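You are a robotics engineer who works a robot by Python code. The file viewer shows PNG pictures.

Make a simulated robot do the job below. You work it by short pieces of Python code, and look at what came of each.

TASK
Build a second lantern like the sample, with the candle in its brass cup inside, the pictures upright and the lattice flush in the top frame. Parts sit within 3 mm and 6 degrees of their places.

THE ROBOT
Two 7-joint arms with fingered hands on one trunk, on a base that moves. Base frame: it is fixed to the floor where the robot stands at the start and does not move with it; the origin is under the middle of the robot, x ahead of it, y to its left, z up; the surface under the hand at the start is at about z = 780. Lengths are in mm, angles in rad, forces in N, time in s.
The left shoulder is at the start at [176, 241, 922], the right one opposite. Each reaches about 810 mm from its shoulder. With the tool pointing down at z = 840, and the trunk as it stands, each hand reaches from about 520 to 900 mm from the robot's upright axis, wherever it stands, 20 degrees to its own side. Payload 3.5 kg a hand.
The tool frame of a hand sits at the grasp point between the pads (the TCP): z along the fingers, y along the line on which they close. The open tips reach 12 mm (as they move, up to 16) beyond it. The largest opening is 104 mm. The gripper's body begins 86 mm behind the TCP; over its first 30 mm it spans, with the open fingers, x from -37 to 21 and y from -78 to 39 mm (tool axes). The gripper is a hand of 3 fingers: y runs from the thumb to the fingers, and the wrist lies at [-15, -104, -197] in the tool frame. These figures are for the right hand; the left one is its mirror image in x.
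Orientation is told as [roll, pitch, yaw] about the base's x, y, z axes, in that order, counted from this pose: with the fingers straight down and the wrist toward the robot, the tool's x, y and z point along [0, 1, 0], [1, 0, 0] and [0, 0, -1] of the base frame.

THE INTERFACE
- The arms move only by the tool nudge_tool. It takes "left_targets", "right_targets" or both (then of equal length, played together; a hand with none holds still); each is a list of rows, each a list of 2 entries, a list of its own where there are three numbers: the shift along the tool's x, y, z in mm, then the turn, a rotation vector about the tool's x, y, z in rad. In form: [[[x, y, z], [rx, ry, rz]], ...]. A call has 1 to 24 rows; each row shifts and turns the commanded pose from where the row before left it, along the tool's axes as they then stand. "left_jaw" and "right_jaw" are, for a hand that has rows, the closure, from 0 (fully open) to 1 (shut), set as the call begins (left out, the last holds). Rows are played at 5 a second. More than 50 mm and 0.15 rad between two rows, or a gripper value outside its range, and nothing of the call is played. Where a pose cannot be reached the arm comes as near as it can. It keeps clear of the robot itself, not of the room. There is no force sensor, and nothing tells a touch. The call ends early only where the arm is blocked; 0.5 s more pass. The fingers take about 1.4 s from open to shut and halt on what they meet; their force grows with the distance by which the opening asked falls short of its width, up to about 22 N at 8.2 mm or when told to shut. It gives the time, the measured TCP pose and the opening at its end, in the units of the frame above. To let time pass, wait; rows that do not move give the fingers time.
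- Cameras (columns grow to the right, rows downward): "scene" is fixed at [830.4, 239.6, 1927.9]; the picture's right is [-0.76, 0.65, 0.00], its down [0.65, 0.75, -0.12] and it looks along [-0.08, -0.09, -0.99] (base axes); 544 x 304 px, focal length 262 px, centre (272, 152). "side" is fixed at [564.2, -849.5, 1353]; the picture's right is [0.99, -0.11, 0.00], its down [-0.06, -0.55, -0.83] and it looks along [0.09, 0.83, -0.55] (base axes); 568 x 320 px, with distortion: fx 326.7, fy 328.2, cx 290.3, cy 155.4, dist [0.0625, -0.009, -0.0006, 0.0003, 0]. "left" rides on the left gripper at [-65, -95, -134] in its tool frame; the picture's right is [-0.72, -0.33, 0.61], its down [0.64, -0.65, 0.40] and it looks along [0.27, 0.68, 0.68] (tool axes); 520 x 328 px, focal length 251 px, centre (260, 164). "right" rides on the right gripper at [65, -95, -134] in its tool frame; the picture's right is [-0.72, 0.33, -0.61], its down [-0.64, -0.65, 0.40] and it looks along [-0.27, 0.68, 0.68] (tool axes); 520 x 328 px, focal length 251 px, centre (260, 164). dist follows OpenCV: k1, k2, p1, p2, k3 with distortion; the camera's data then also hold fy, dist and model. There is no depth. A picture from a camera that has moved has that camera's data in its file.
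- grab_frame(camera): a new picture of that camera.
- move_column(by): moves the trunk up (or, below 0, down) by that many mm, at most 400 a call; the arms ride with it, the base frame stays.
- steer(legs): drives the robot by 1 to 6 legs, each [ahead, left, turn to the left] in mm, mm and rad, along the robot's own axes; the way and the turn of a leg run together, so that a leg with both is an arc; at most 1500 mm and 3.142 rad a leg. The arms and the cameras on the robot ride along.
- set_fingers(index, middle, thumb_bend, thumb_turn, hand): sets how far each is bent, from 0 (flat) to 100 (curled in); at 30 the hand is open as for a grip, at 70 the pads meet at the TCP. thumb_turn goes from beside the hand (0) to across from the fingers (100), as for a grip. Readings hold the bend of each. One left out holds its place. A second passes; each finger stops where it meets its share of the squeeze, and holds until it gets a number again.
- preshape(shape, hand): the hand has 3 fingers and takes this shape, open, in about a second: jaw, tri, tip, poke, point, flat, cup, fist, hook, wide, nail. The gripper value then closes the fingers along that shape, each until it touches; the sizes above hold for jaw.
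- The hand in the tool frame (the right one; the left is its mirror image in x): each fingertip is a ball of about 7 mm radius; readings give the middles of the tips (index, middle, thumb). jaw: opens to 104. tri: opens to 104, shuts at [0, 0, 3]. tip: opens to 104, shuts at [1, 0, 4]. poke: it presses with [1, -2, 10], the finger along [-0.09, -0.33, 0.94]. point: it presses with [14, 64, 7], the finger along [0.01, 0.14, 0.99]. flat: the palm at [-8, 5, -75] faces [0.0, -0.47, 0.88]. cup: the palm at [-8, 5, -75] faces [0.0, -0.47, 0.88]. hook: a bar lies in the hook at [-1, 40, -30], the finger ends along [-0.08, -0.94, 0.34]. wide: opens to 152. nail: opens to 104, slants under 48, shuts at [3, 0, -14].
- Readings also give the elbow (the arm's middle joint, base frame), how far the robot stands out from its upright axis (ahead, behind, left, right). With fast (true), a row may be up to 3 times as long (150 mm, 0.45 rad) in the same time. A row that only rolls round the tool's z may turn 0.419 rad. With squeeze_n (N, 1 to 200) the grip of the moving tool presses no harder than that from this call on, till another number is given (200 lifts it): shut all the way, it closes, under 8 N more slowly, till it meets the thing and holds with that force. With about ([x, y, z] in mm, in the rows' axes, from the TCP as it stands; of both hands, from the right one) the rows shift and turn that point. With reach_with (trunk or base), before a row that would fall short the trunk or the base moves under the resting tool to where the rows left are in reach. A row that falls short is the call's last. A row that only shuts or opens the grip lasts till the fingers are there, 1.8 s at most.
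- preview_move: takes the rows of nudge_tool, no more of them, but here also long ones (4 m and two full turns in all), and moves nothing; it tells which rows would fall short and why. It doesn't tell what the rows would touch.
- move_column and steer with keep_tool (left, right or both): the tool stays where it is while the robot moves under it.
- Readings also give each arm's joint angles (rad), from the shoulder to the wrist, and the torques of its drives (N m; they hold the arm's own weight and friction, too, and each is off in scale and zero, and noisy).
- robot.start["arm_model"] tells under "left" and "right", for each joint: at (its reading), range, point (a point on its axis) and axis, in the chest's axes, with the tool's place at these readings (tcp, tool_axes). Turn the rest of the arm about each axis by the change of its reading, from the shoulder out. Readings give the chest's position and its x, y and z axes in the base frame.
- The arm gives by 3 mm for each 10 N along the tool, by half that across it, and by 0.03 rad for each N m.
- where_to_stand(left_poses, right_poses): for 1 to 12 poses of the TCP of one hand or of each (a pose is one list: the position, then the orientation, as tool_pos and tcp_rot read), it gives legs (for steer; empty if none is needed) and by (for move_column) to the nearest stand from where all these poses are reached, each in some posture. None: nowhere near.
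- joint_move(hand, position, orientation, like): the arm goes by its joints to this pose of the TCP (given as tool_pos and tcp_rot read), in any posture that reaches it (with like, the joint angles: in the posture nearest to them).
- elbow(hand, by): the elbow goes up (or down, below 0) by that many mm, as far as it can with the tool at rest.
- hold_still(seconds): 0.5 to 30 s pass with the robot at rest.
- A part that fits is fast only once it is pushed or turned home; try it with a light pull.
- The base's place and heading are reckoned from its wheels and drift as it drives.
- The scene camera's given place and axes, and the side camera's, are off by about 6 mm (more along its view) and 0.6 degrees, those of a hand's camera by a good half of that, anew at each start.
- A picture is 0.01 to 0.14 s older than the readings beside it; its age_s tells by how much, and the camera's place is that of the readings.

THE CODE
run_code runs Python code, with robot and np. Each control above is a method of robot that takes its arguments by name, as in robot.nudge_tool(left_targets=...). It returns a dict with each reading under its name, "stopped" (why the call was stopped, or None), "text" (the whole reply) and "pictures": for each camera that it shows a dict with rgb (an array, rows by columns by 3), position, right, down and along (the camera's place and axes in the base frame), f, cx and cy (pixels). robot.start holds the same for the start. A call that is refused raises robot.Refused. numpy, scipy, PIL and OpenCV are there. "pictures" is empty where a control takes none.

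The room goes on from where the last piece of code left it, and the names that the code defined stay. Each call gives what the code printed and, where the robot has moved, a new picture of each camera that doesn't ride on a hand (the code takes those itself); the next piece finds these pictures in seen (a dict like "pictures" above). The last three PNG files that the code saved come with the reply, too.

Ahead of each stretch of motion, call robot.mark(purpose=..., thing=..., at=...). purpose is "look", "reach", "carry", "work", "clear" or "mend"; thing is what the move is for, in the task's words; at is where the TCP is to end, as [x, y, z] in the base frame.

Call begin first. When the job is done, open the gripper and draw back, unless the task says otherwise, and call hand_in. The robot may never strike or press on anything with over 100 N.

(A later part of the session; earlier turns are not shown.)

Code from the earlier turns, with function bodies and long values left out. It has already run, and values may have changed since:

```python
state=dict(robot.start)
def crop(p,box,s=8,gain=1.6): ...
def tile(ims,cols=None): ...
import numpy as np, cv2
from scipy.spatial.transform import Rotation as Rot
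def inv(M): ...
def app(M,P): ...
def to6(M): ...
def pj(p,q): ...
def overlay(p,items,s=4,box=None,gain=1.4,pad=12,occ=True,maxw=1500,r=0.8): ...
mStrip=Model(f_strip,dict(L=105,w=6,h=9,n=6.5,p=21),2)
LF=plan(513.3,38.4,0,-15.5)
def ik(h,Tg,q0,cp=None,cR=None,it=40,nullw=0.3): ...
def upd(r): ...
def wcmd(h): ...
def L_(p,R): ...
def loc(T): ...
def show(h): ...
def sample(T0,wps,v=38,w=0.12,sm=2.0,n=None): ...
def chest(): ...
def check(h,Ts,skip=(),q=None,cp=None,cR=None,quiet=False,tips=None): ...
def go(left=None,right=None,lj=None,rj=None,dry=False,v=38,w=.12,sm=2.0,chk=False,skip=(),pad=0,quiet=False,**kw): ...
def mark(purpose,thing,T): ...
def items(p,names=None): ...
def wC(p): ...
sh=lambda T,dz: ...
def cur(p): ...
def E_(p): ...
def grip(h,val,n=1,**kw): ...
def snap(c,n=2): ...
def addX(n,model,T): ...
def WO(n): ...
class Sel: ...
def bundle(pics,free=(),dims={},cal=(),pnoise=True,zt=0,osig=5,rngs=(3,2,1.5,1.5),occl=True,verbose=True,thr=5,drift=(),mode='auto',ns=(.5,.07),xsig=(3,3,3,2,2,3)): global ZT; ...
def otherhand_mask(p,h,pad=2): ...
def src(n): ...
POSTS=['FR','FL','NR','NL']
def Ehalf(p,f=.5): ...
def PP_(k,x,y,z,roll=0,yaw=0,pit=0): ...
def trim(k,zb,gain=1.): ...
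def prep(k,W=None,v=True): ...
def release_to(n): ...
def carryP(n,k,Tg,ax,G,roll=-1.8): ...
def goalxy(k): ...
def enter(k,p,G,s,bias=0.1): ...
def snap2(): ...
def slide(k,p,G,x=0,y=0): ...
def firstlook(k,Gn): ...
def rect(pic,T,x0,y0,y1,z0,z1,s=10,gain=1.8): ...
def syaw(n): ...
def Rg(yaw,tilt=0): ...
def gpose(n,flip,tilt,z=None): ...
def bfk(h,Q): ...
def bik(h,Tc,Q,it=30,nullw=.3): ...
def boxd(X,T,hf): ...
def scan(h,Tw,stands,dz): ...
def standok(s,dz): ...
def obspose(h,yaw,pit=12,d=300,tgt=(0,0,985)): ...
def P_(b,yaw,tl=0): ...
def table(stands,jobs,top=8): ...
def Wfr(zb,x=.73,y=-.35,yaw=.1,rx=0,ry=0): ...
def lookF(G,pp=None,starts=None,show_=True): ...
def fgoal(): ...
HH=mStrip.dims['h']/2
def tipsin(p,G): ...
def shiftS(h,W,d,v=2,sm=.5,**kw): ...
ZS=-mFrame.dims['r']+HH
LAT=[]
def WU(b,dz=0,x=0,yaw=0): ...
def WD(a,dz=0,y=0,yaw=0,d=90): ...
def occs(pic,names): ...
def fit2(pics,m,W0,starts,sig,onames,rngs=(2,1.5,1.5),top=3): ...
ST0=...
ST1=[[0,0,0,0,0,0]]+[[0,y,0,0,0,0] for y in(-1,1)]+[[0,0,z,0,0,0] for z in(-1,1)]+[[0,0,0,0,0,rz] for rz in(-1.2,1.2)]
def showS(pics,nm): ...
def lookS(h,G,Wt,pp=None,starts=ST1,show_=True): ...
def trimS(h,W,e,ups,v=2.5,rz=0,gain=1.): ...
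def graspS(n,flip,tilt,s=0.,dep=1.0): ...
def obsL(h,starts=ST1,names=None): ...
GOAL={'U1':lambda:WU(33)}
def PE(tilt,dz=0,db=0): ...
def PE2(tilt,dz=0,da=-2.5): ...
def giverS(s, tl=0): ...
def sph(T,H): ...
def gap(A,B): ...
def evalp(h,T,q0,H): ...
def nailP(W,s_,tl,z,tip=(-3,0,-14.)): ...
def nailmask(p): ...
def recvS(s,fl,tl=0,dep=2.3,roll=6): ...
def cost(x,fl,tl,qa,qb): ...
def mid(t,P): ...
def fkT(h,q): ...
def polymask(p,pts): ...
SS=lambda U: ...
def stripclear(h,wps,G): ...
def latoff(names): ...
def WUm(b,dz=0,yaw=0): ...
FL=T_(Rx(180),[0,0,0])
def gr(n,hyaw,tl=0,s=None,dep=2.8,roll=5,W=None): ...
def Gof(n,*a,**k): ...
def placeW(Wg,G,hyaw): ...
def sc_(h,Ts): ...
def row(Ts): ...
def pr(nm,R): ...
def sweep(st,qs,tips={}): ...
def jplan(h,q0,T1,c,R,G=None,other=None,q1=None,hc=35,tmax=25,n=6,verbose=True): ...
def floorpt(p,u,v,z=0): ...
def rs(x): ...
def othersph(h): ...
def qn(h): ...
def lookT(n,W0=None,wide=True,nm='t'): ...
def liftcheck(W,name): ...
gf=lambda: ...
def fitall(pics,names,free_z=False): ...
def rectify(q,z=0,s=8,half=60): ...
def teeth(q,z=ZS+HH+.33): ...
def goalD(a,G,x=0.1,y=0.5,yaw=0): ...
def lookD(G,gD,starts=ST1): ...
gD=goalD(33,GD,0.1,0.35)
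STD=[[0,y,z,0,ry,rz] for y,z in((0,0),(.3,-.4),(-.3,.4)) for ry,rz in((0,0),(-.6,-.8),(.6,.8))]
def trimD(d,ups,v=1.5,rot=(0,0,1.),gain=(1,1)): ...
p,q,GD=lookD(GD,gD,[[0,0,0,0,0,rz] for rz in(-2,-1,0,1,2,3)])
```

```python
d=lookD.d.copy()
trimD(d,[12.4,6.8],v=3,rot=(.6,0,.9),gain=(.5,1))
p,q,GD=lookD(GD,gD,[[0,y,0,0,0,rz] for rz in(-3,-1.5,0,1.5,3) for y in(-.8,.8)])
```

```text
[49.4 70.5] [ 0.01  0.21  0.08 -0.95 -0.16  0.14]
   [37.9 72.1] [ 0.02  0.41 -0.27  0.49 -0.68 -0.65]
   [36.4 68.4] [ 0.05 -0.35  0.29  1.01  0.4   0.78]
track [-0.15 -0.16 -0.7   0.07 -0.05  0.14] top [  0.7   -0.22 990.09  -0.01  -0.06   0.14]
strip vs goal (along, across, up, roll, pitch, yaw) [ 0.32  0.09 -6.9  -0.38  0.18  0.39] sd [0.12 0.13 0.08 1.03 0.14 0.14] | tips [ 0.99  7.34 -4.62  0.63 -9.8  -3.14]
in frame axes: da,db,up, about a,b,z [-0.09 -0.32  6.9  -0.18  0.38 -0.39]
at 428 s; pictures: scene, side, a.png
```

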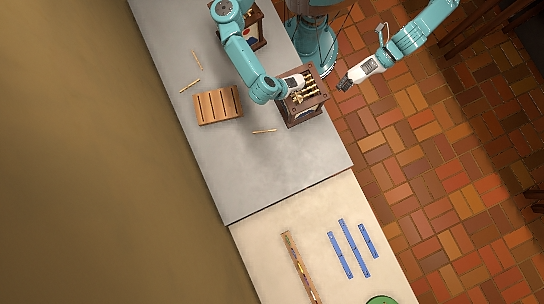

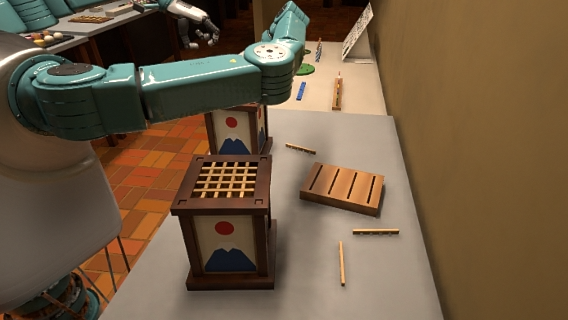

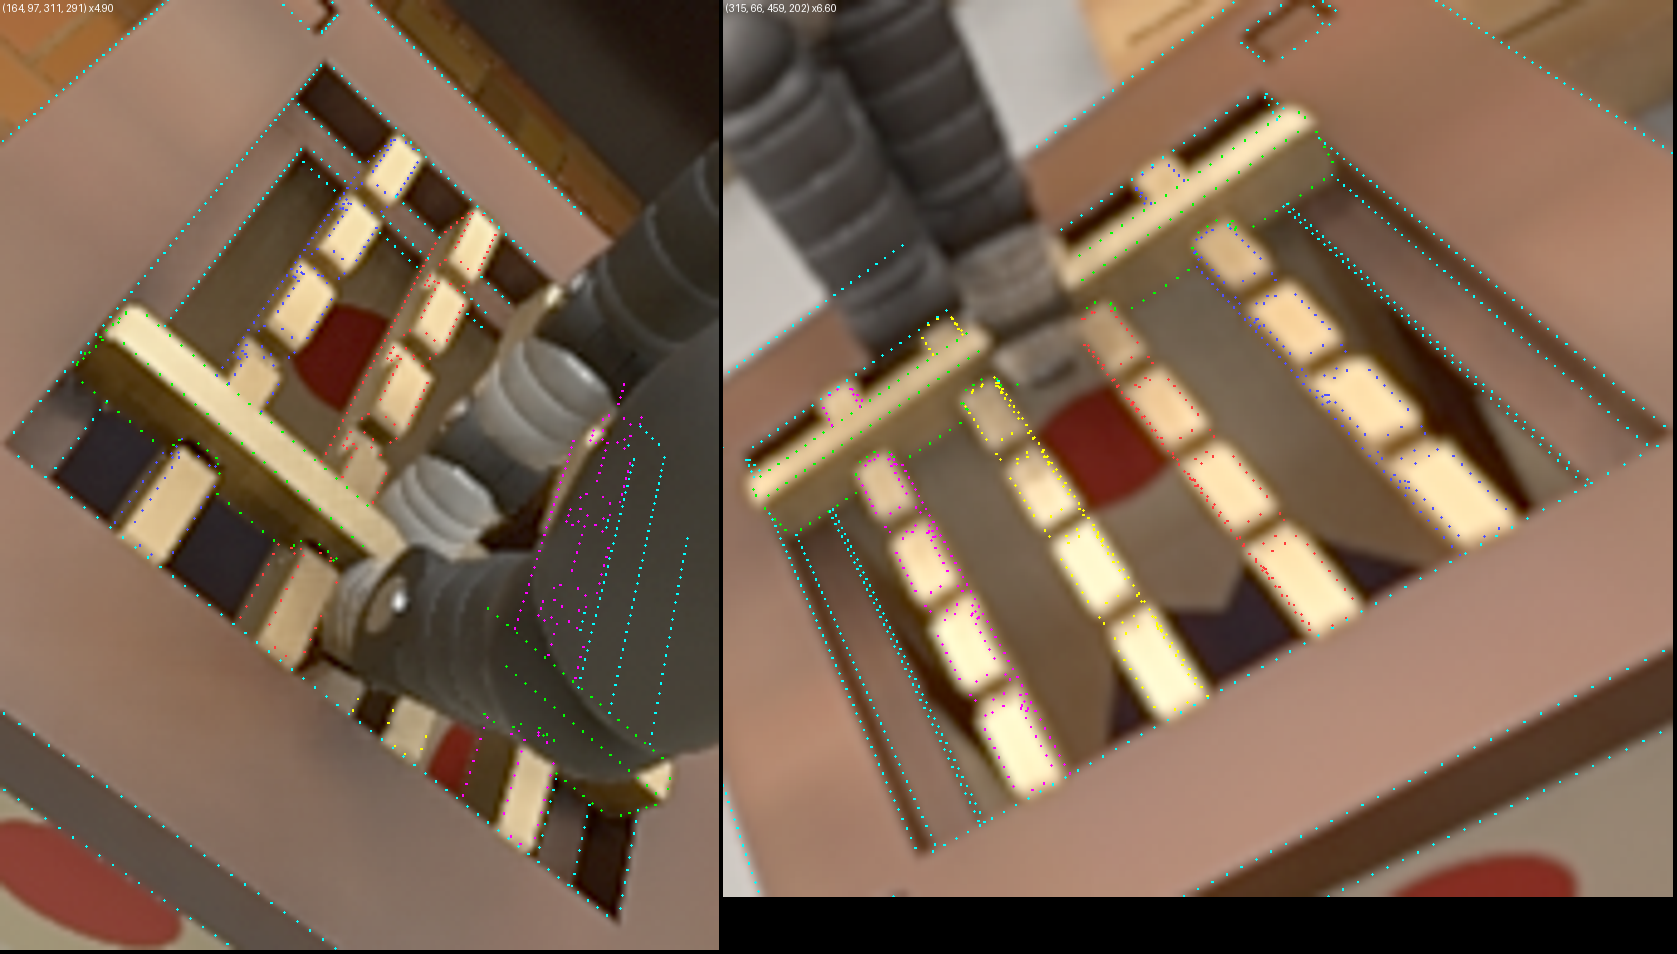

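```python
d=lookD.d.copy(); d[1]-=.1
trimD(d,[6.6,3.0],v=1.5,rot=(0,0,.7),gain=(.8,1))
p,q,GD=lookD(GD,gD,[[0,y,z,0,0,rz] for rz in(-1,0,1) for y in(-.5,.5) for z in(0,-1.5)])
```

```text
[50.1 61.9] [-0.05 -0.18 -0.04 -0.89  0.39 -0.47]
   [32.4 76. ] [ 0.07 -0.47 -0.82  7.08  0.1  -0.83]
   [37.1 66.5] [ 0.01 -0.7  -0.27  3.72  0.61 -0.15]
track [-0.11  0.03 -1.    0.07 -0.14 -0.01] top [  0.68   0.01 990.04   0.03  -0.06   0.32]
strip vs goal (along, across, up, roll, pitch, yaw) [ 0.23 -0.03 -3.4  -1.27  0.49 -0.31] sd [0.11 0.13 0.09 1.02 0.14 0.14] | tips [ 1.    7.59 -4.46 -0.41 -9.38 -3.58]
in frame axes: da,db,up, about a,b,z [ 0.03 -0.23  3.4  -0.49  1.27  0.31]
at 429 s; pictures: scene, side, a.png
```

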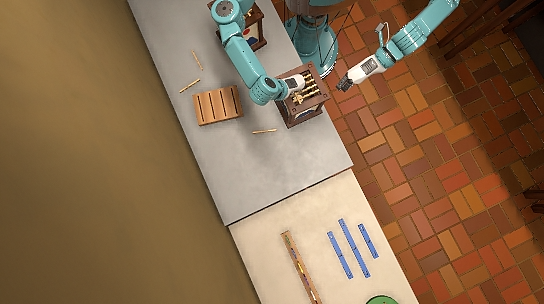

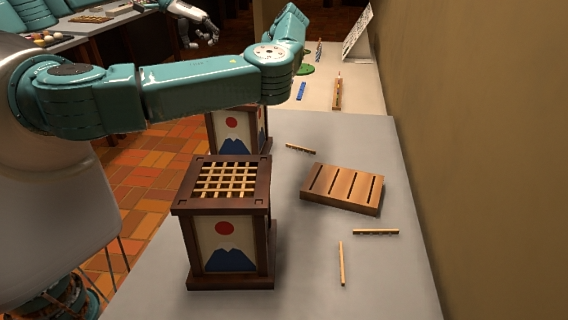

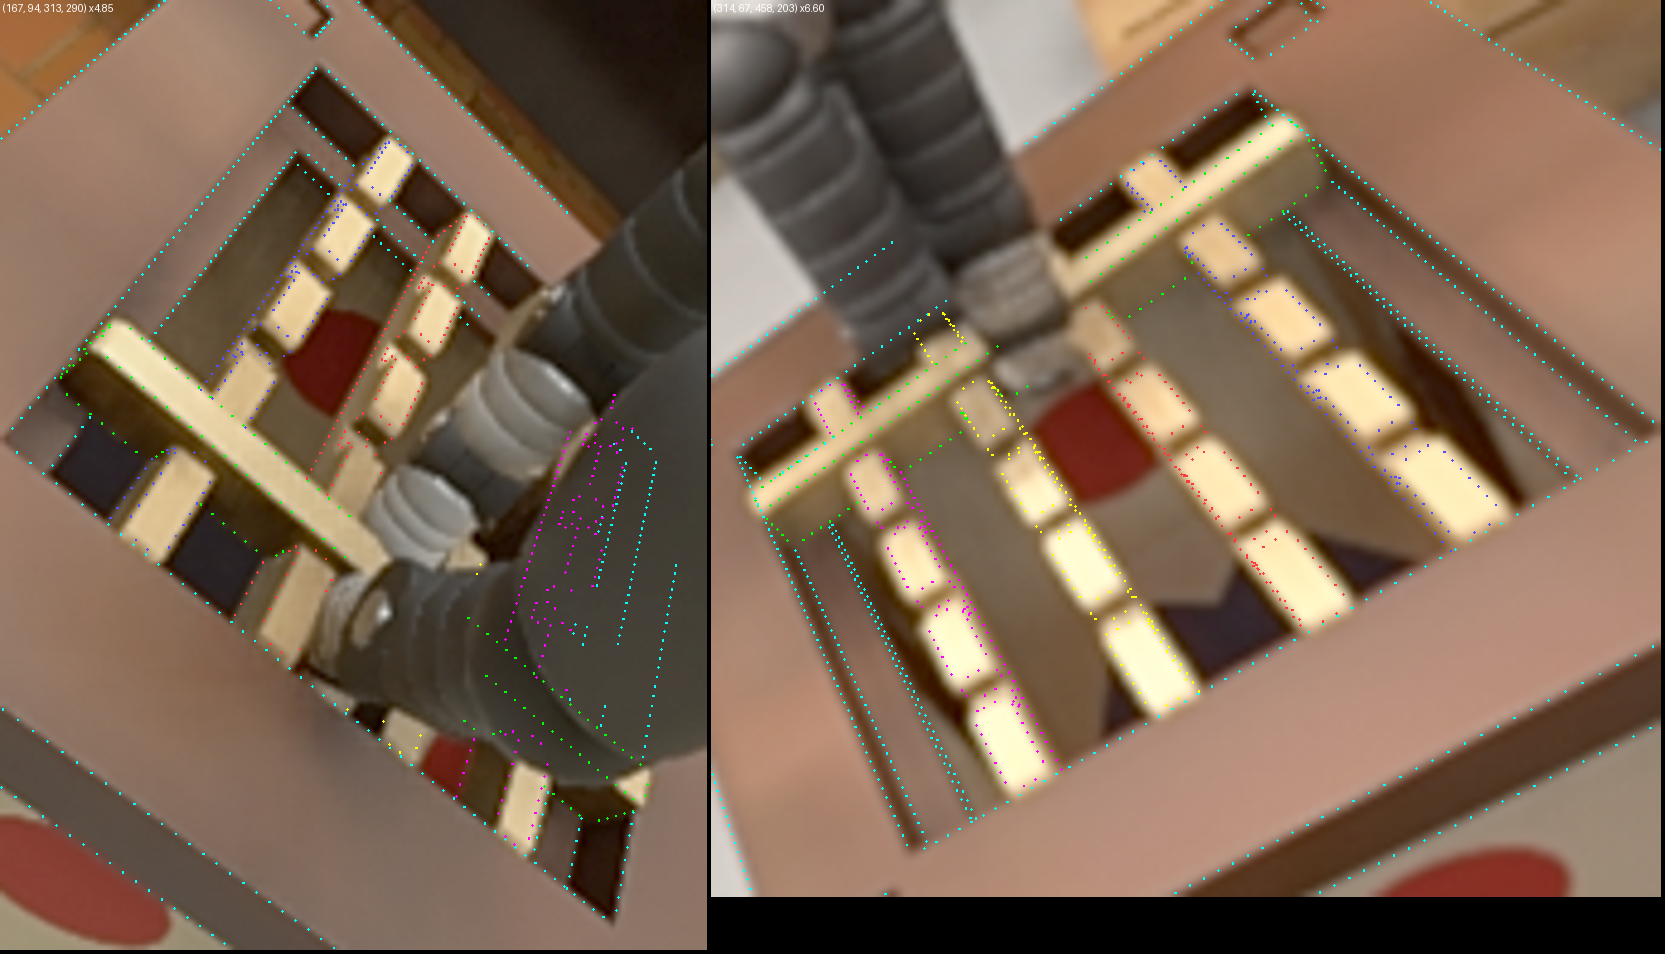

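```python
d=lookD.d.copy(); d[:2]=0
trimD(d,[2.3],v=1.5,rot=(0,0,0))
T0=wcmd('right'); mark('clear','first notch-down lattice strip',sh(T0,30))
grip('right',0.92)
go(right=[(sh(T0,5),2),(sh(T0,30),10)],sm=.8)
def checkD(name,gD):
    p=snap('right',6); q=snap('left',6); q['mask']|=otherhand_mask(q,'right',pad=0)
    bundle([(p,['top','base']),(q,['top','base']+POSTS)],free=['top'],xsig=(.3,.3,.1,.05,.05,.15),verbose=False,rngs=(2.5,1.5,1.5)); print('top',to6(loc(WO('top'))))
    W=fit2([p,q],mStrip,gD(.33),[[0,y,z,0,ry,0] for y in(-.5,.5) for z in(0,-1.5,-3) for ry in(0,)]+[[0,0,-1.5,0,1.5,0],[0,0,-1.5,0,-1.5,0]],(1,1,2,2,1.5,1),['top']+LAT,top=3); addX(name,'strip',W)
    M=inv(WO('top'))@W; G0=inv(WO('top'))@gD(); print(name,'da,db,up, about a,b,z',np.r_[(M-G0)[:3,3],np.degrees(Rot.from_matrix(M[:3,:3]@G0[:3,:3].T).as_rotvec())])
    ims=[]
    for pic in(p,q):
        uv=pj(pic,app(inv(wC(pic))@WO('top'),[[x,y,0] for x in(-58,58) for y in(-58,58)])); bx=(int(max(uv[:,0].min(),0)),int(max(uv[:,1].min(),0)),int(min(uv[:,0].max(),520)),int(min(uv[:,1].max(),328)))
        ims.append(crop(pic,bx,5,1.3))
    tile(ims).save('a.png'); return p,q
p,q=checkD('D1',gD)
```

```text
right at [ 32.87   0.51 993.8 ] rpy [  -0.46   -6.3  -178.63] err(tool) [-0.33  1.59 -0.8   0.05 -0.05 -0.04] open 5.0 q [ 1.7   0.82 -1.38  1.13  2.23 -1.61 -1.44] elb [ 153. -260. 1145.]
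tips [  1.2   9.9   4.1  -8.4  -3.3 -52.2   0.1 -11.    3. ] bend [66.0, 96.0, 68.0, 100.0]
right at [  33.53    0.37 1024.  ] rpy [  -0.57   -6.42 -178.63] err(tool) [-0.18  0.96 -1.07 -0.07 -0.16 -0.04] open 7.0 q [ 1.75  0.81 -1.35  1.12  2.23 -1.67 -1.4 ] elb [ 153. -261. 1157.]
top [  0.66  -0.3  989.98   0.01  -0.05   0.11]
   [86.6 59.8] [ 0.19  0.01 -0.44  0.3  -0.31 -0.59]
   [87.1 57.6] [ 0.17 -0.03 -0.5   0.32  0.05 -0.81]
   [90.3 51. ] [ 0.13 -0.15 -0.79 -0.35 -0.78 -0.27]
D1 da,db,up, about a,b,z [-0.01 -0.19  0.77  0.31 -0.3   0.59]
at 432 s; pictures: scene, side, a.png
```

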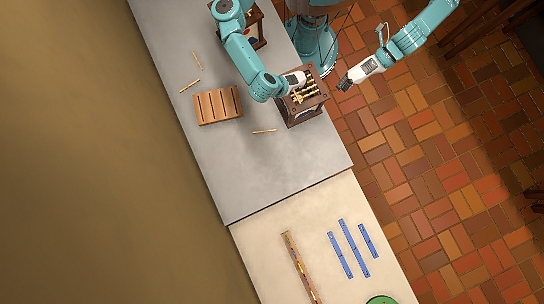

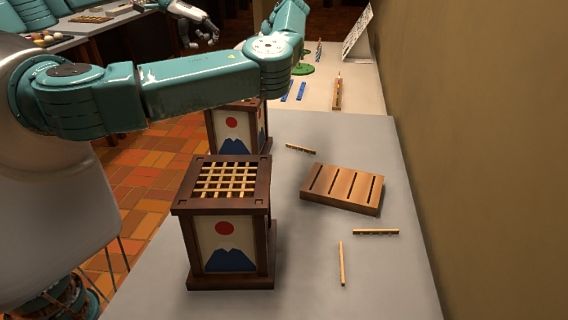

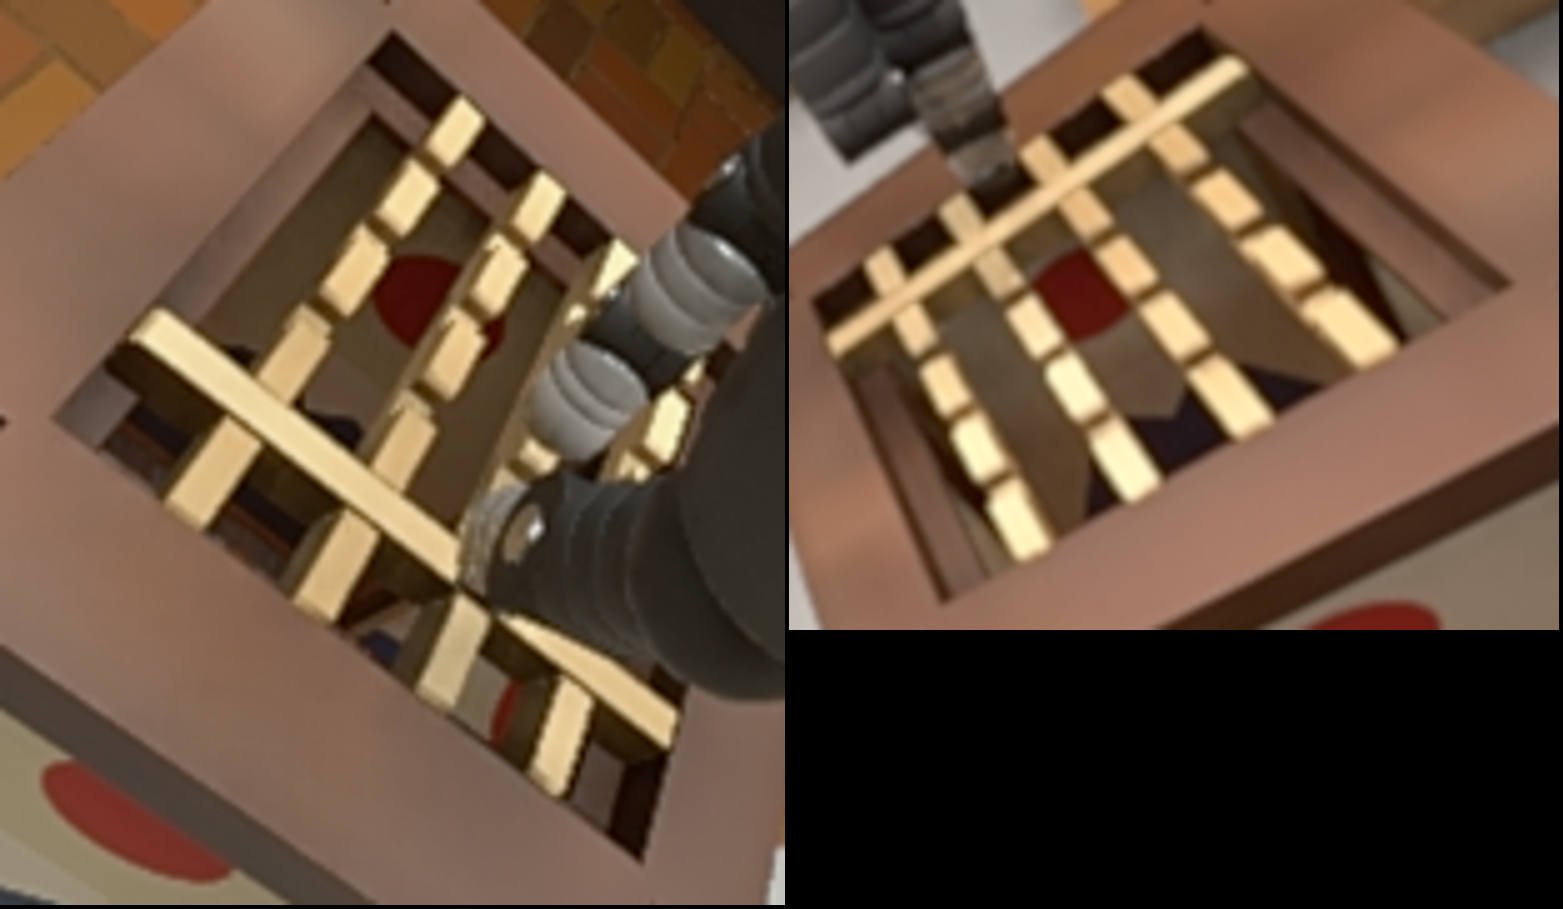

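```python
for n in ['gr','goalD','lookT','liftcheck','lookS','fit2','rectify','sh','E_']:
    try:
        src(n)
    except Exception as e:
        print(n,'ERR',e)
print(ST0,ST1,ZS,HH)
for k in ['s3','s5','s6','D1','top']:
    try: print(k,to6(loc(WO(k))))
    except Exception as e: print(k,e)
```

```text
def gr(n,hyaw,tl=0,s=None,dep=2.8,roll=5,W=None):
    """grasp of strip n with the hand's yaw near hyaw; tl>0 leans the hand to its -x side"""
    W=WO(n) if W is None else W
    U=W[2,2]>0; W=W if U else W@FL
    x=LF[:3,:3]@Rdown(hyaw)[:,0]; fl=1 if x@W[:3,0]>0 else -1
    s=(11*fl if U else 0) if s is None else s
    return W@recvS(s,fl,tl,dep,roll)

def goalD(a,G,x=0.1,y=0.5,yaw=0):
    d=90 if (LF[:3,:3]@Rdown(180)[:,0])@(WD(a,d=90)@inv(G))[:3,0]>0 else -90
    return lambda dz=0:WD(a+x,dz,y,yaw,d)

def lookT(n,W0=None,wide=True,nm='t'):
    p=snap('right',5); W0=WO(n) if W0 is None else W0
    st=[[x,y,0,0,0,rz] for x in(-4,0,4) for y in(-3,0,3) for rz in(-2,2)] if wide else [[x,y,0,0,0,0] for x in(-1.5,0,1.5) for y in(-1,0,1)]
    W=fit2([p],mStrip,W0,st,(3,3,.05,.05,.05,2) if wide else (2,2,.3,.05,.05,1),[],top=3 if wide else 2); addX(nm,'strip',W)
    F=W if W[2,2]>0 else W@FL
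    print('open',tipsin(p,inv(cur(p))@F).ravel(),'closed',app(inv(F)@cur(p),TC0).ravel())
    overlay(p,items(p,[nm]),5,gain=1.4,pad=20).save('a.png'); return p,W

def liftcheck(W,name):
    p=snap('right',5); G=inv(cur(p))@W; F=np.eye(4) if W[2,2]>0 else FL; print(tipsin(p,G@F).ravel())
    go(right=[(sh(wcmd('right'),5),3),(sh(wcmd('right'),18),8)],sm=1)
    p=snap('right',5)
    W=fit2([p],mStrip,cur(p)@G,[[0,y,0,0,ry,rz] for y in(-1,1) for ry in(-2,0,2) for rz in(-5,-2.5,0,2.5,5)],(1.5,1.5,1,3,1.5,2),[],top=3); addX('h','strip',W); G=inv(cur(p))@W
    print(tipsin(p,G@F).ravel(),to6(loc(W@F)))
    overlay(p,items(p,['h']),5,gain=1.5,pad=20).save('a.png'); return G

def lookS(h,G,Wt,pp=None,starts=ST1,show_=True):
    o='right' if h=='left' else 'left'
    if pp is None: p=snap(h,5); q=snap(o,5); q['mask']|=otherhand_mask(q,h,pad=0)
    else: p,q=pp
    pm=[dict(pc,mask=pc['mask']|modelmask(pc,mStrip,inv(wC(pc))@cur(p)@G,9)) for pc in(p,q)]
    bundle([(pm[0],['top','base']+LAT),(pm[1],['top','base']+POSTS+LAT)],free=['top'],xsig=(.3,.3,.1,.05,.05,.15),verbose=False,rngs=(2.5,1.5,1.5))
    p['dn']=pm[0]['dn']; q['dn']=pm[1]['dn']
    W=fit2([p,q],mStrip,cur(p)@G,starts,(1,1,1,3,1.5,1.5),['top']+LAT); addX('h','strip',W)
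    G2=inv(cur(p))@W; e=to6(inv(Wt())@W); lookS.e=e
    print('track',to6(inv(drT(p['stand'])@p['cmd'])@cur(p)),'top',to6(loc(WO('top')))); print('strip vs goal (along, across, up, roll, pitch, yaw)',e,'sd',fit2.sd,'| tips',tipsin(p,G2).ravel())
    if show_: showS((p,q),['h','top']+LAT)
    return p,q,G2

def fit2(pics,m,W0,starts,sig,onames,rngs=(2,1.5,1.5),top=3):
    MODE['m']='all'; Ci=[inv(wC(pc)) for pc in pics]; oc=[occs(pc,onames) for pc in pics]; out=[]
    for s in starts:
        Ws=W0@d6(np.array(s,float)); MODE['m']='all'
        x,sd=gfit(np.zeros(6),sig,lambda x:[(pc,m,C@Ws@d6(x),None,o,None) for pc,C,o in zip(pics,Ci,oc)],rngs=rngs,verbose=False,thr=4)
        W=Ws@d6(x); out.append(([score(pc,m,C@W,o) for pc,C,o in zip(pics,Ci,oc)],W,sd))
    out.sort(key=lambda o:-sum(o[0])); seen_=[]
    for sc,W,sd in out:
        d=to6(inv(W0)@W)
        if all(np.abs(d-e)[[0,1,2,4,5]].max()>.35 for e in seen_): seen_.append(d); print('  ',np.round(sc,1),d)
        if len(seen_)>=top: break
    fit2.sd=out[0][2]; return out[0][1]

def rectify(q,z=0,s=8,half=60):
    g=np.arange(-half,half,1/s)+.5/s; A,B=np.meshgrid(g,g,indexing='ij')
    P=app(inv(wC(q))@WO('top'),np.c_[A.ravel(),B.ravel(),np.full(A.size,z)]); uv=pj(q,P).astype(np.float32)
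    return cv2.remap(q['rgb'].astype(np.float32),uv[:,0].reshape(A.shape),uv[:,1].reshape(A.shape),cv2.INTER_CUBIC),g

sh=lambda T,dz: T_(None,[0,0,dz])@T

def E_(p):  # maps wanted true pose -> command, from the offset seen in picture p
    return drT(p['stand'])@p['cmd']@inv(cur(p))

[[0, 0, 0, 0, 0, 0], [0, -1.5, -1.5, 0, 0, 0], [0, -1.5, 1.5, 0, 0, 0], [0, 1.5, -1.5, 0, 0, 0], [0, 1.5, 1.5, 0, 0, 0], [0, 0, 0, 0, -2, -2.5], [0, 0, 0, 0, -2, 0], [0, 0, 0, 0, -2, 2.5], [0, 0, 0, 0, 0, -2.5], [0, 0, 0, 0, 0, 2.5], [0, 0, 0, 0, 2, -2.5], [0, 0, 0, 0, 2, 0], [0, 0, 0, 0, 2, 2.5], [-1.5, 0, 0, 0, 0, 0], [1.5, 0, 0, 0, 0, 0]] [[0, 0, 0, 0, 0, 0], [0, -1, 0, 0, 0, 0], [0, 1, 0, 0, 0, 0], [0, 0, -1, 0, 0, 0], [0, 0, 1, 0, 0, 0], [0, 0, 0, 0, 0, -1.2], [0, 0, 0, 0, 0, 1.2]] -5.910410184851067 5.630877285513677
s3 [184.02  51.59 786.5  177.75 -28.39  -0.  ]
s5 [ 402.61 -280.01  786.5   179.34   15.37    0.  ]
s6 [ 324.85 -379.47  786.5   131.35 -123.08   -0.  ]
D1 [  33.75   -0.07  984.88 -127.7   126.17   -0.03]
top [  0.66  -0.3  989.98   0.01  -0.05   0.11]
at 432 s; pictures: none, as the robot has not moved
```

```python
LAT.append('D1'); GOAL['D1']=gD
cp,cR=chest()
for tl in(-10,-15):
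    Tg=gr('s6',184,tl,roll=2,dep=1.8); print(to6(loc(Tg)))
    T1=sh(wcmd('right'),10); q0=ik('right',T1,qn('right'),cp,cR,it=10,nullw=.05)[0]
    w1,q1=jplan('right',q0,sh(Tg,32),cp,cR,other=othersph('left'),hc=38,tmax=20)
    go(right=[T1]+w1+[Tg],dry=True)
    if tl==-10: w1a=w1;Tga=Tg
```

```text
[ 325.02 -380.11  793.98 -127.24  118.87   13.19]
q1 [ 1.63  1.64 -2.07  0.94  2.4  -1.66 -2.8 ] min hand/arm/body/other/margin [ 35.  89. 254. 133.  33.] [(93, -49, 1040), (141, -109, 1014), (186, -176, 962), (232, -247, 907), (278, -314, 860)]
right 17 rows ikerr 0 margin (np.float64(0.09), 7, 16) q [ 1.18  1.55 -1.82  0.85  2.55 -1.59 -2.91] elb [ 212. -480. 1127.] {('lantern', 'hand'): (27, 0, 20), ('wall', 'hand'): (21, 15, 5), ('table', 'hand'): (2, 16, 12)}
arm-arm 107.0
every row is in reach
[ 325.04 -380.42  793.91 -124.48  116.11   18.38]
q1 [ 1.74  1.68 -2.17  0.93  2.44 -1.65 -2.88] min hand/arm/body/other/margin [ 34.  87. 253. 131.  27.] [(91, -45, 1039), (140, -102, 1013), (185, -171, 961), (229, -245, 906), (275, -314, 859)]
right 17 rows ikerr 4 margin (np.float64(0.0), 7, 16) q [ 1.2   1.57 -1.89  0.85  2.65 -1.57 -3.  ] elb [ 211. -485. 1129.] {('lantern', 'hand'): (27, 0, 20), ('wall', 'hand'): (20, 15, 5), ('table', 'hand'): (2, 16, 12)}
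arm-arm 107.0
every row is in reach
at 432 s; pictures: scene, side
```

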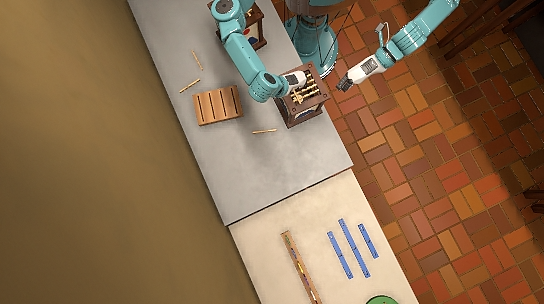

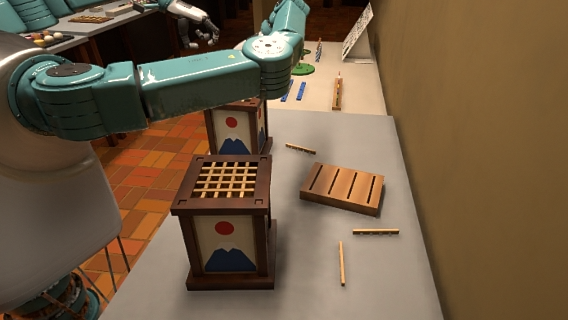

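```python
for tl in(5,0,-5,-10):
    Tg=gr('s6',184,tl,roll=2,dep=1.8)
    T1=sh(wcmd('right'),10); q0=ik('right',T1,qn('right'),cp,cR,it=10,nullw=.05)[0]
    print(tl); check('right',sample(wcmd('right'),[T1]+w1a[:-1]+[sh(Tg,32),Tg]))
print(qn('right'))
```

```text
5
right 17 rows ikerr 0 margin (np.float64(0.29), 6, 14) q [ 1.17  1.46 -1.7   0.81  2.31 -1.68 -2.65] elb [ 213. -453. 1114.] {('lantern', 'hand'): (27, 0, 20), ('wall', 'hand'): (25, 16, 5), ('table', 'hand'): (2, 16, 12)}
0
right 17 rows ikerr 0 margin (np.float64(0.27), 7, 16) q [ 1.17  1.5  -1.72  0.83  2.38 -1.64 -2.73] elb [ 213. -464. 1120.] {('lantern', 'hand'): (27, 0, 20), ('wall', 'hand'): (23, 16, 5), ('table', 'hand'): (2, 16, 12)}
-5
right 17 rows ikerr 0 margin (np.float64(0.19), 7, 16) q [ 1.17  1.53 -1.76  0.85  2.46 -1.61 -2.82] elb [ 212. -473. 1124.] {('lantern', 'hand'): (27, 0, 20), ('wall', 'hand'): (22, 16, 5), ('table', 'hand'): (2, 16, 12)}
-10
right 17 rows ikerr 0 margin (np.float64(0.09), 7, 16) q [ 1.18  1.55 -1.82  0.85  2.55 -1.59 -2.91] elb [ 212. -480. 1127.] {('lantern', 'hand'): (27, 0, 20), ('wall', 'hand'): (21, 15, 5), ('table', 'hand'): (2, 16, 12)}
[ 1.75  0.81 -1.35  1.12  2.23 -1.67 -1.4 ]
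at 432 s; pictures: none, as the robot has not moved
```

```python
Tg=gr('s6',184,0,roll=2,dep=1.8)
T1=sh(wcmd('right'),10); q0=ik('right',T1,qn('right'),cp,cR,it=10,nullw=.05)[0]
w1,q1=jplan('right',q0,sh(Tg,32),cp,cR,other=othersph('left'),hc=38,tmax=20)
go(right=[T1]+w1,dry=True)
mark('reach','second notch-down lattice strip',Tg)
go(right=[T1]+w1,rj=0.82,w=.11)
print(qn('right')); check('right',[wcmd('right'),Tg])
P,W=lookT('s6')
```

```text
q1 [ 1.52  1.57 -1.95  0.92  2.3  -1.7  -2.65] min hand/arm/body/other/margin [ 37.  82. 254. 133.  33.] [(97, -43, 1038), (146, -97, 1006), (190, -161, 948), (237, -234, 892), (283, -308, 850)]
right 17 rows ikerr 0 margin (np.float64(0.3), 6, 16) q [ 1.24  1.57 -1.67  0.92  2.3  -1.7  -2.65] elb [ 212. -481. 1135.] {('lantern', 'hand'): (26, 0, 20), ('wall', 'hand'): (23, 16, 5)}
arm-arm 107.0
every row is in reach
right at [ 324.51 -379.96  825.9 ] rpy [  -0.4    -2.06 -176.34] err(tool) [ 0.46  0.49  0.15 -0.06 -0.4   0.06] open 15.4 q [ 1.14  1.58 -1.56  0.92  2.31 -1.7  -2.66] elb [ 212. -479. 1134.]
[ 1.14  1.58 -1.56  0.92  2.31 -1.7  -2.66]
right 2 rows ikerr 0 margin (np.float64(0.28), 7, 1) q [ 1.08  1.51 -1.61  0.85  2.36 -1.65 -2.72] elb [ 213. -467. 1118.] {('wall', 'hand'): (23, 0, 5), ('table', 'hand'): (2, 1, 20)}
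   [78.7] [ 0.92 -0.6  -0.    0.   -0.   -0.1 ]
   [55.1] [ 5.09 -0.56  0.    0.    0.   -0.18]
   [53.] [-4.17 -0.54  0.    0.    0.   -0.15]
open [ -1.58 -17.28  36.66  -2.06  15.93  36.19] closed [-1.26 -8.92 35.36 -1.69  7.11 35.9 ]
at 436 s; pictures: scene, side, a.png
```

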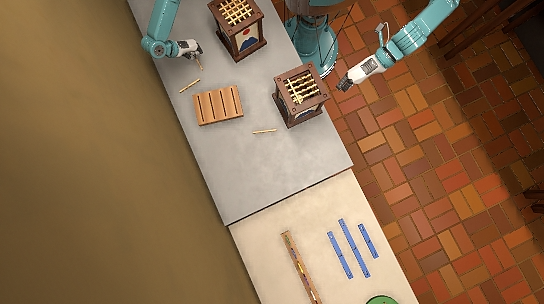

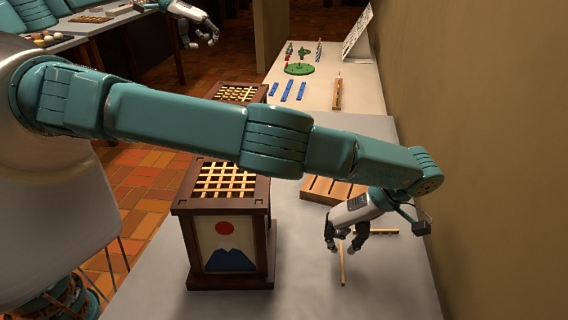

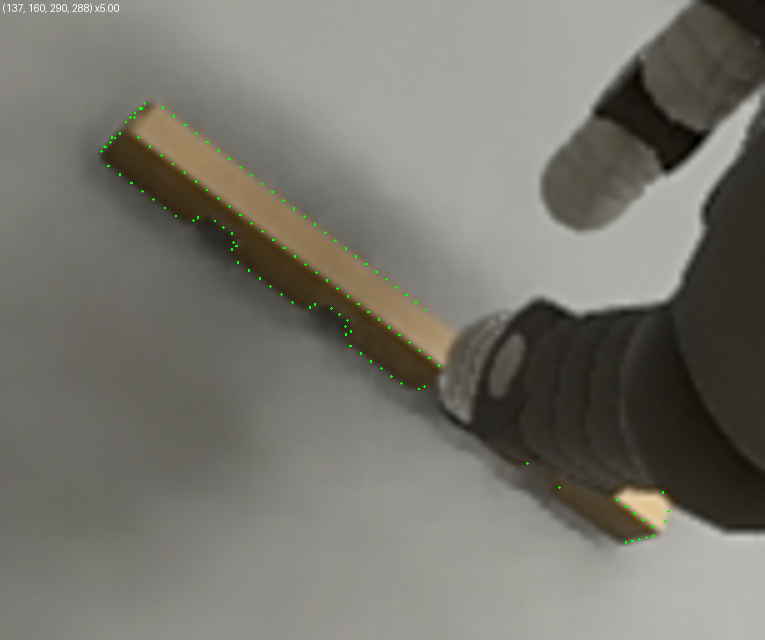

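```python
show('right'); print(to6(loc(W)))
Tg=E_(P)@gr('s6',184,0,W=W,dep=2.2,roll=2); print(to6(inv(wcmd('right'))@Tg))
go(right=[(sh(Tg,8),12),(Tg,4)],sm=1.5)
P,W=lookT('s6',W,False)
```

```text
right at [ 324.51 -379.96  825.9 ] rpy [  -0.4    -2.06 -176.34] err(tool) [ 0.46  0.49  0.15 -0.06 -0.4   0.06] open 15.4 q [ 1.14  1.58 -1.56  0.92  2.31 -1.7  -2.66] elb [ 212. -479. 1134.]
[ 325.51 -380.36  786.51 -131.45  122.96   -0.  ]
[ 1.93 -2.05 32.39  0.03  0.43 -0.21]
right at [ 326.53 -382.12  793.6 ] rpy [   0.29   -1.72 -176.34] err(tool) [ 0.82 -0.45 -0.01  0.25 -0.15  0.27] open 15.4 q [ 1.07  1.5  -1.6   0.83  2.35 -1.66 -2.72] elb [ 210. -469. 1117.]
   [45.7] [ 0.35 -0.14 -0.04  0.   -0.   -0.4 ]
   [41.] [-0.99 -0.11 -0.01  0.   -0.   -0.4 ]
open [  0.71 -15.27   4.17   0.45  17.94   3.85] closed [ 1.1  -6.91  2.92  0.76  9.12  3.53]
at 438 s; pictures: scene, side, a.png
```

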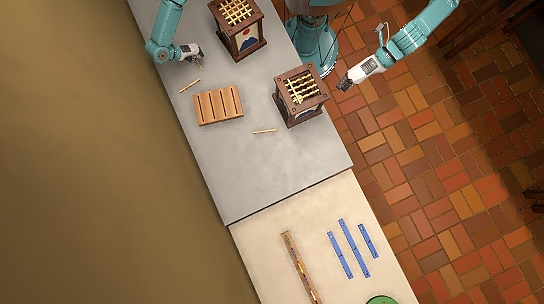

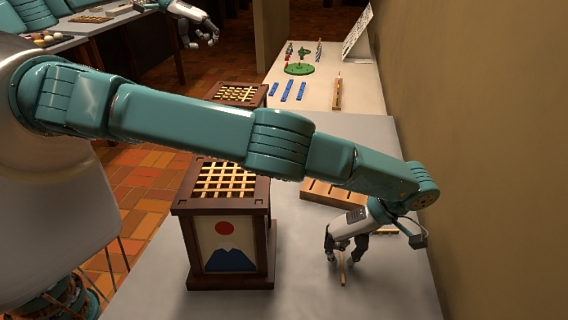

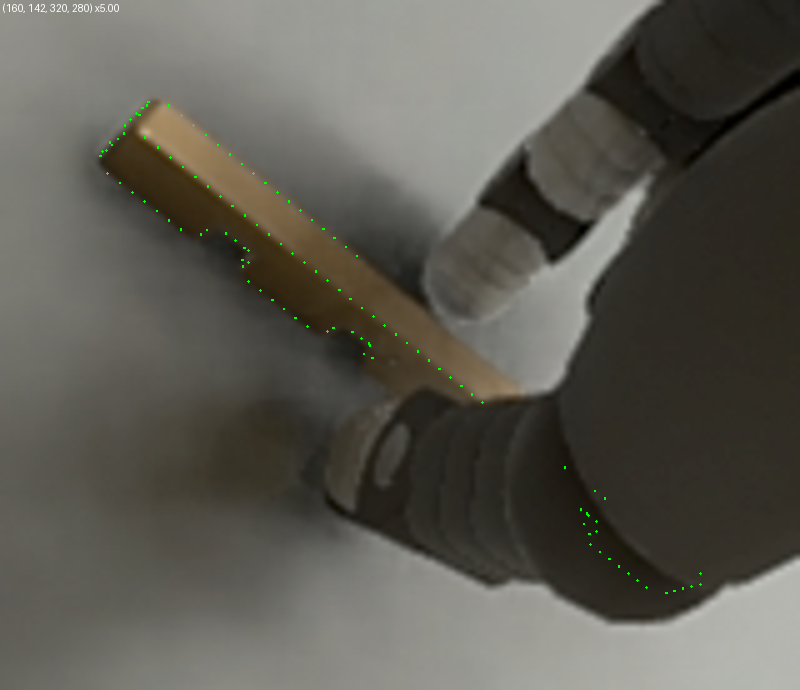

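```python
F=W if W[2,2]>0 else W@FL
T=wcmd('right').copy(); T[:3,3]+=F[:3,:3]@np.array([-.5,-.9,.4])
go(right=[(T,3)],sm=.5)
grip('right',1.0,squeeze_n=3)
mark('carry','second notch-down lattice strip',L_(11,0,992) if False else app(LF,[[11,0,992]])[0])
p=snap('right',5); print(tipsin(p,inv(cur(p))@F).ravel()); overlay(p,items(p,['t']),5,gain=1.4,pad=20).save('b.png')
```

```text
right at [ 325.73 -380.26  793.7 ] rpy [   0.34   -1.89 -176.34] err(tool) [-0.6  -0.7   0.27  0.08 -0.09  0.27] open 15.4 q [ 1.07  1.5  -1.6   0.83  2.35 -1.65 -2.72] elb [ 210. -469. 1117.]
right at [ 325.85 -380.33  793.8 ] rpy [   0.34   -1.89 -176.34] err(tool) [-0.52 -0.81  0.16  0.08 -0.09  0.27] open 2.9 q [ 1.07  1.5  -1.6   0.83  2.35 -1.65 -2.72] elb [ 210. -469. 1117.]
tips [  1.7   6.5   4.   -8.9  -2.4 -50.2   0.1 -10.1   3.7] bend [69.0, 96.0, 68.0, 100.0]
[ 1.45 -6.66  3.3   0.    9.96  3.06]
at 439 s; pictures: scene, side, b.png
```

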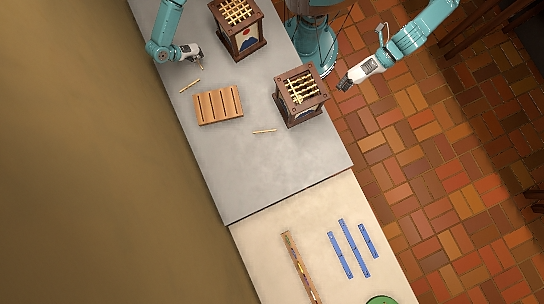

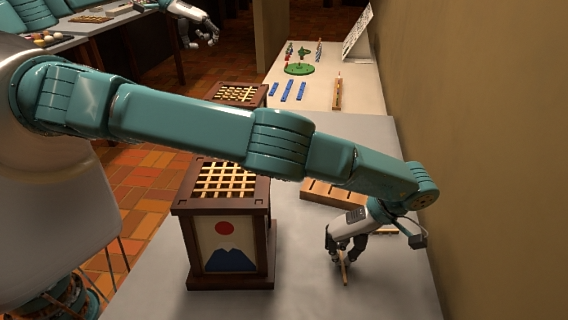

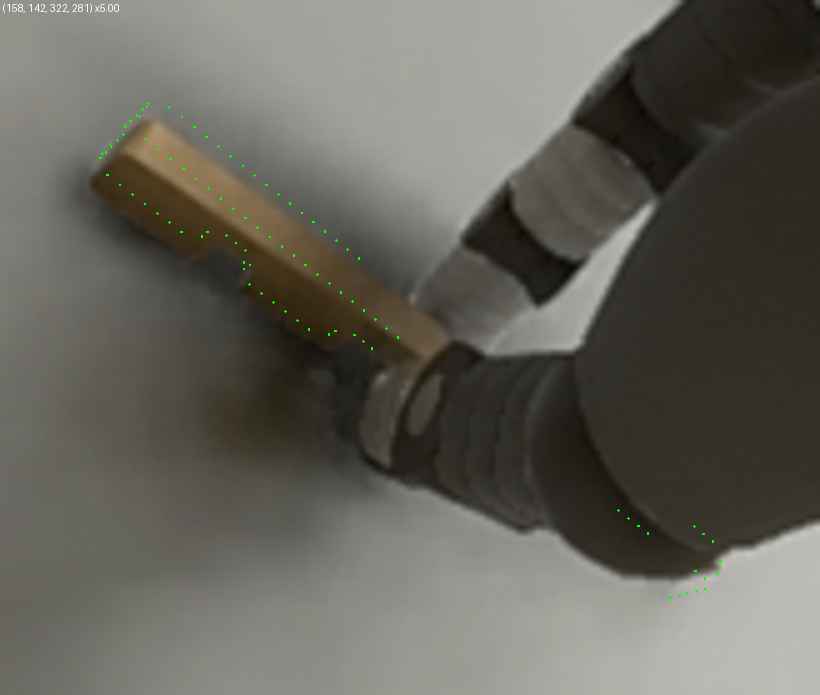

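```python
Ws=fit2([p],mStrip,W,[[0,y,0,rx,0,rz] for y in(-2,2) for rx in(-6,0,6) for rz in(-2,0,2)],(1.5,2,.3,4,.5,2),[],top=3)
print(tipsin(p,inv(cur(p))@Ws@FL).ravel())
GD=liftcheck(Ws,'s6'); print(np.array(state['right_fingertips']).ravel(), to6(GD))
```

```text
[29.6] [-0.52 -0.63 -0.02  2.05 -0.08 -2.74]
   [27.5] [-0.55 -0.77 -0.1  -0.8  -0.03 -2.23]
   [24.3] [-0.57 -1.11 -0.1  -1.43 -0.18 -1.53]
[ 1.61 -7.25  3.54  0.97  9.4   2.71]
[ 1.61 -7.25  3.54  0.97  9.4   2.71]
right at [ 324.63 -381.17  811.4 ] rpy [   0.34   -1.89 -176.34] err(tool) [ 0.23  0.46  0.61  0.08 -0.09  0.27] open 2.9 q [ 1.09  1.55 -1.56  0.9   2.32 -1.68 -2.68] elb [ 212. -476. 1126.]
   [64.3] [-0.02  0.89  0.29 -0.63 -0.73  0.45]
   [63.2] [ 0.01  0.65  0.01 -0.8  -0.18  0.09]
   [62.7] [ 0.02  0.36 -0.35 -0.93  0.39 -0.28]
[ 1.63 -6.39  3.79  0.86 10.26  3.12] [ 324.61 -380.5   804.19    1.74   -0.43  -83.5 ]
[  1.7   6.5   4.   -8.7  -2.6 -52.    0.1 -10.1   3.7] [-0.32  0.    7.39  3.24 -1.07 -2.85]
at 441 s; pictures: scene, side, a.png
```

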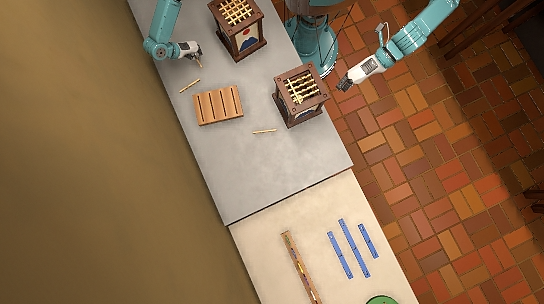

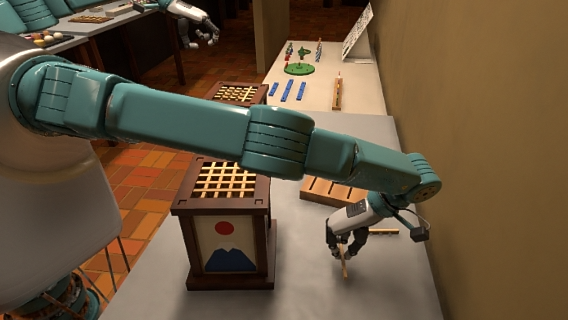

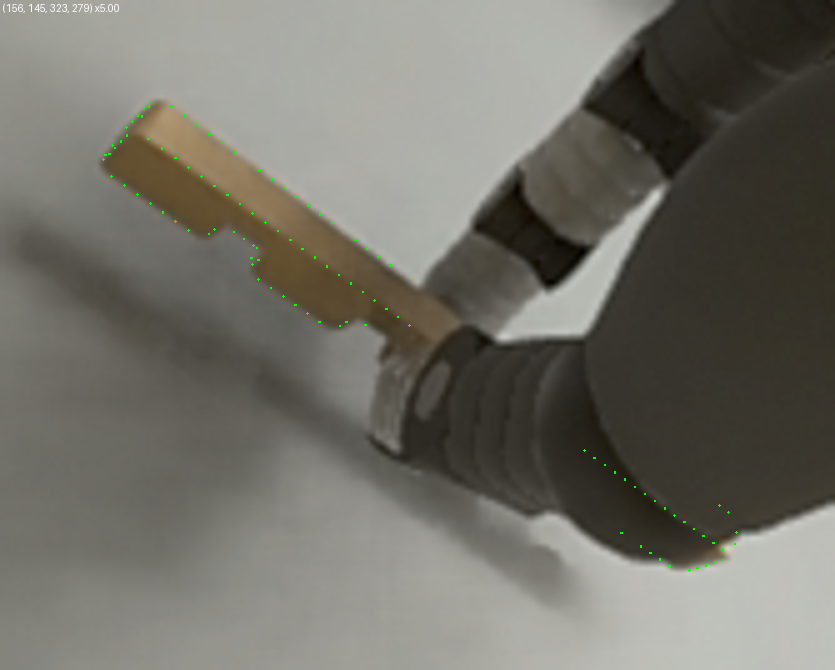

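```python
gD=goalD(11,GD,x=0.1,y=0.4)
Thov=gD(18)@inv(GD); print(to6(loc(Thov)))
cp,cR=chest(); T1=sh(wcmd('right'),20); q0=ik('right',T1,qn('right'),cp,cR,it=10,nullw=.05)[0]
w2,q2=jplan('right',q0,sh(Thov,28),cp,cR,G=GD,other=othersph('left'),hc=38,tmax=25)
wp=[T1]+w2+[(Thov,12)]
stripclear('right',wp,GD); go(right=wp,dry=True,v=30,w=.1)
```

```text
[  12.15   -0.07 1009.46  122.11 -128.11   -2.33]
q1 [ 1.85  0.82 -1.46  1.23  2.26 -1.57 -1.24] min hand/arm/body/other/margin [ 37.  82. 245. 112.  34.] [(281, -329, 845), (234, -258, 873), (194, -168, 926), (151, -86, 999), (90, -32, 1041)]
[25, 37, 47, 55, 54, 55, 45, 53, 73, 90, 76, 58, 41, 31, 34, 34, 28, 18, 9, 6]
right 24 rows ikerr 0 margin (np.float64(0.28), 6, 14) q [ 1.74  0.82 -1.37  1.26  2.18 -1.56 -1.24] elb [ 158. -261. 1152.] {('table', 'hand'): (27, 0, 20), ('wall', 'hand'): (24, 0, 5), ('lantern', 'hand'): (8, 23, 20)}
arm-arm 81.0
every row is in reach
at 441 s; pictures: scene, side
```

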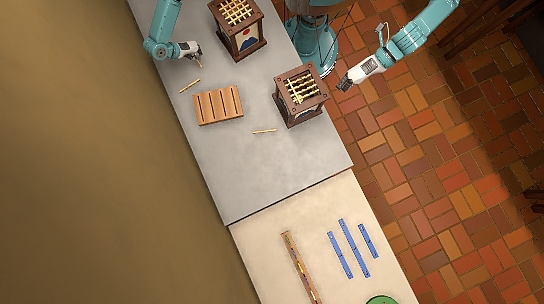

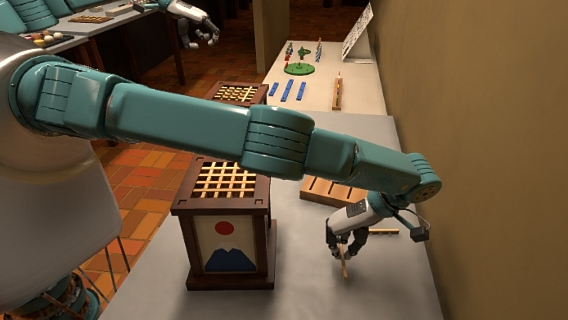

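```python
mark('carry','second notch-down lattice strip',gD(2.3)@inv(GD))
go(right=wp,v=30,w=.1)
p,q,GD=lookD(GD,gD,ST0)
```

```text
right at [  12.82   -0.3  1010.4 ] rpy [  0.8   -3.21 177.41] err(tool) [ 0.22 -0.63 -0.97 -0.04 -0.32 -0.2 ] open 1.4 q [ 1.69  0.81 -1.28  1.25  2.13 -1.6  -1.23] elb [ 154. -261. 1139.]
   [56.6 71.6] [ 0.13 -0.4  -0.66  0.51  1.94  3.16]
   [31.1 77.5] [ 0.14 -0.22 -1.14  3.22  0.98  1.96]
   [27.5 78.9] [ 0.14  0.72 -1.99  3.68  0.04  0.91]
track [-1.01 -1.06  0.07  0.01 -0.27 -0.15] top [  0.82  -0.33 989.92  -0.01  -0.04   0.1 ]
strip vs goal (along, across, up, roll, pitch, yaw) [ -0.88  -1.33 -18.58   0.54   1.65   3.02] sd [0.1  0.1  0.08 0.86 0.13 0.12] | tips [ 0.79  8.54 -3.66  1.28 -9.34 -2.68]
in frame axes: da,db,up, about a,b,z [ 1.33  0.88 18.58 -1.65 -0.54 -3.02]
at 446 s; pictures: scene, side, a.png
```

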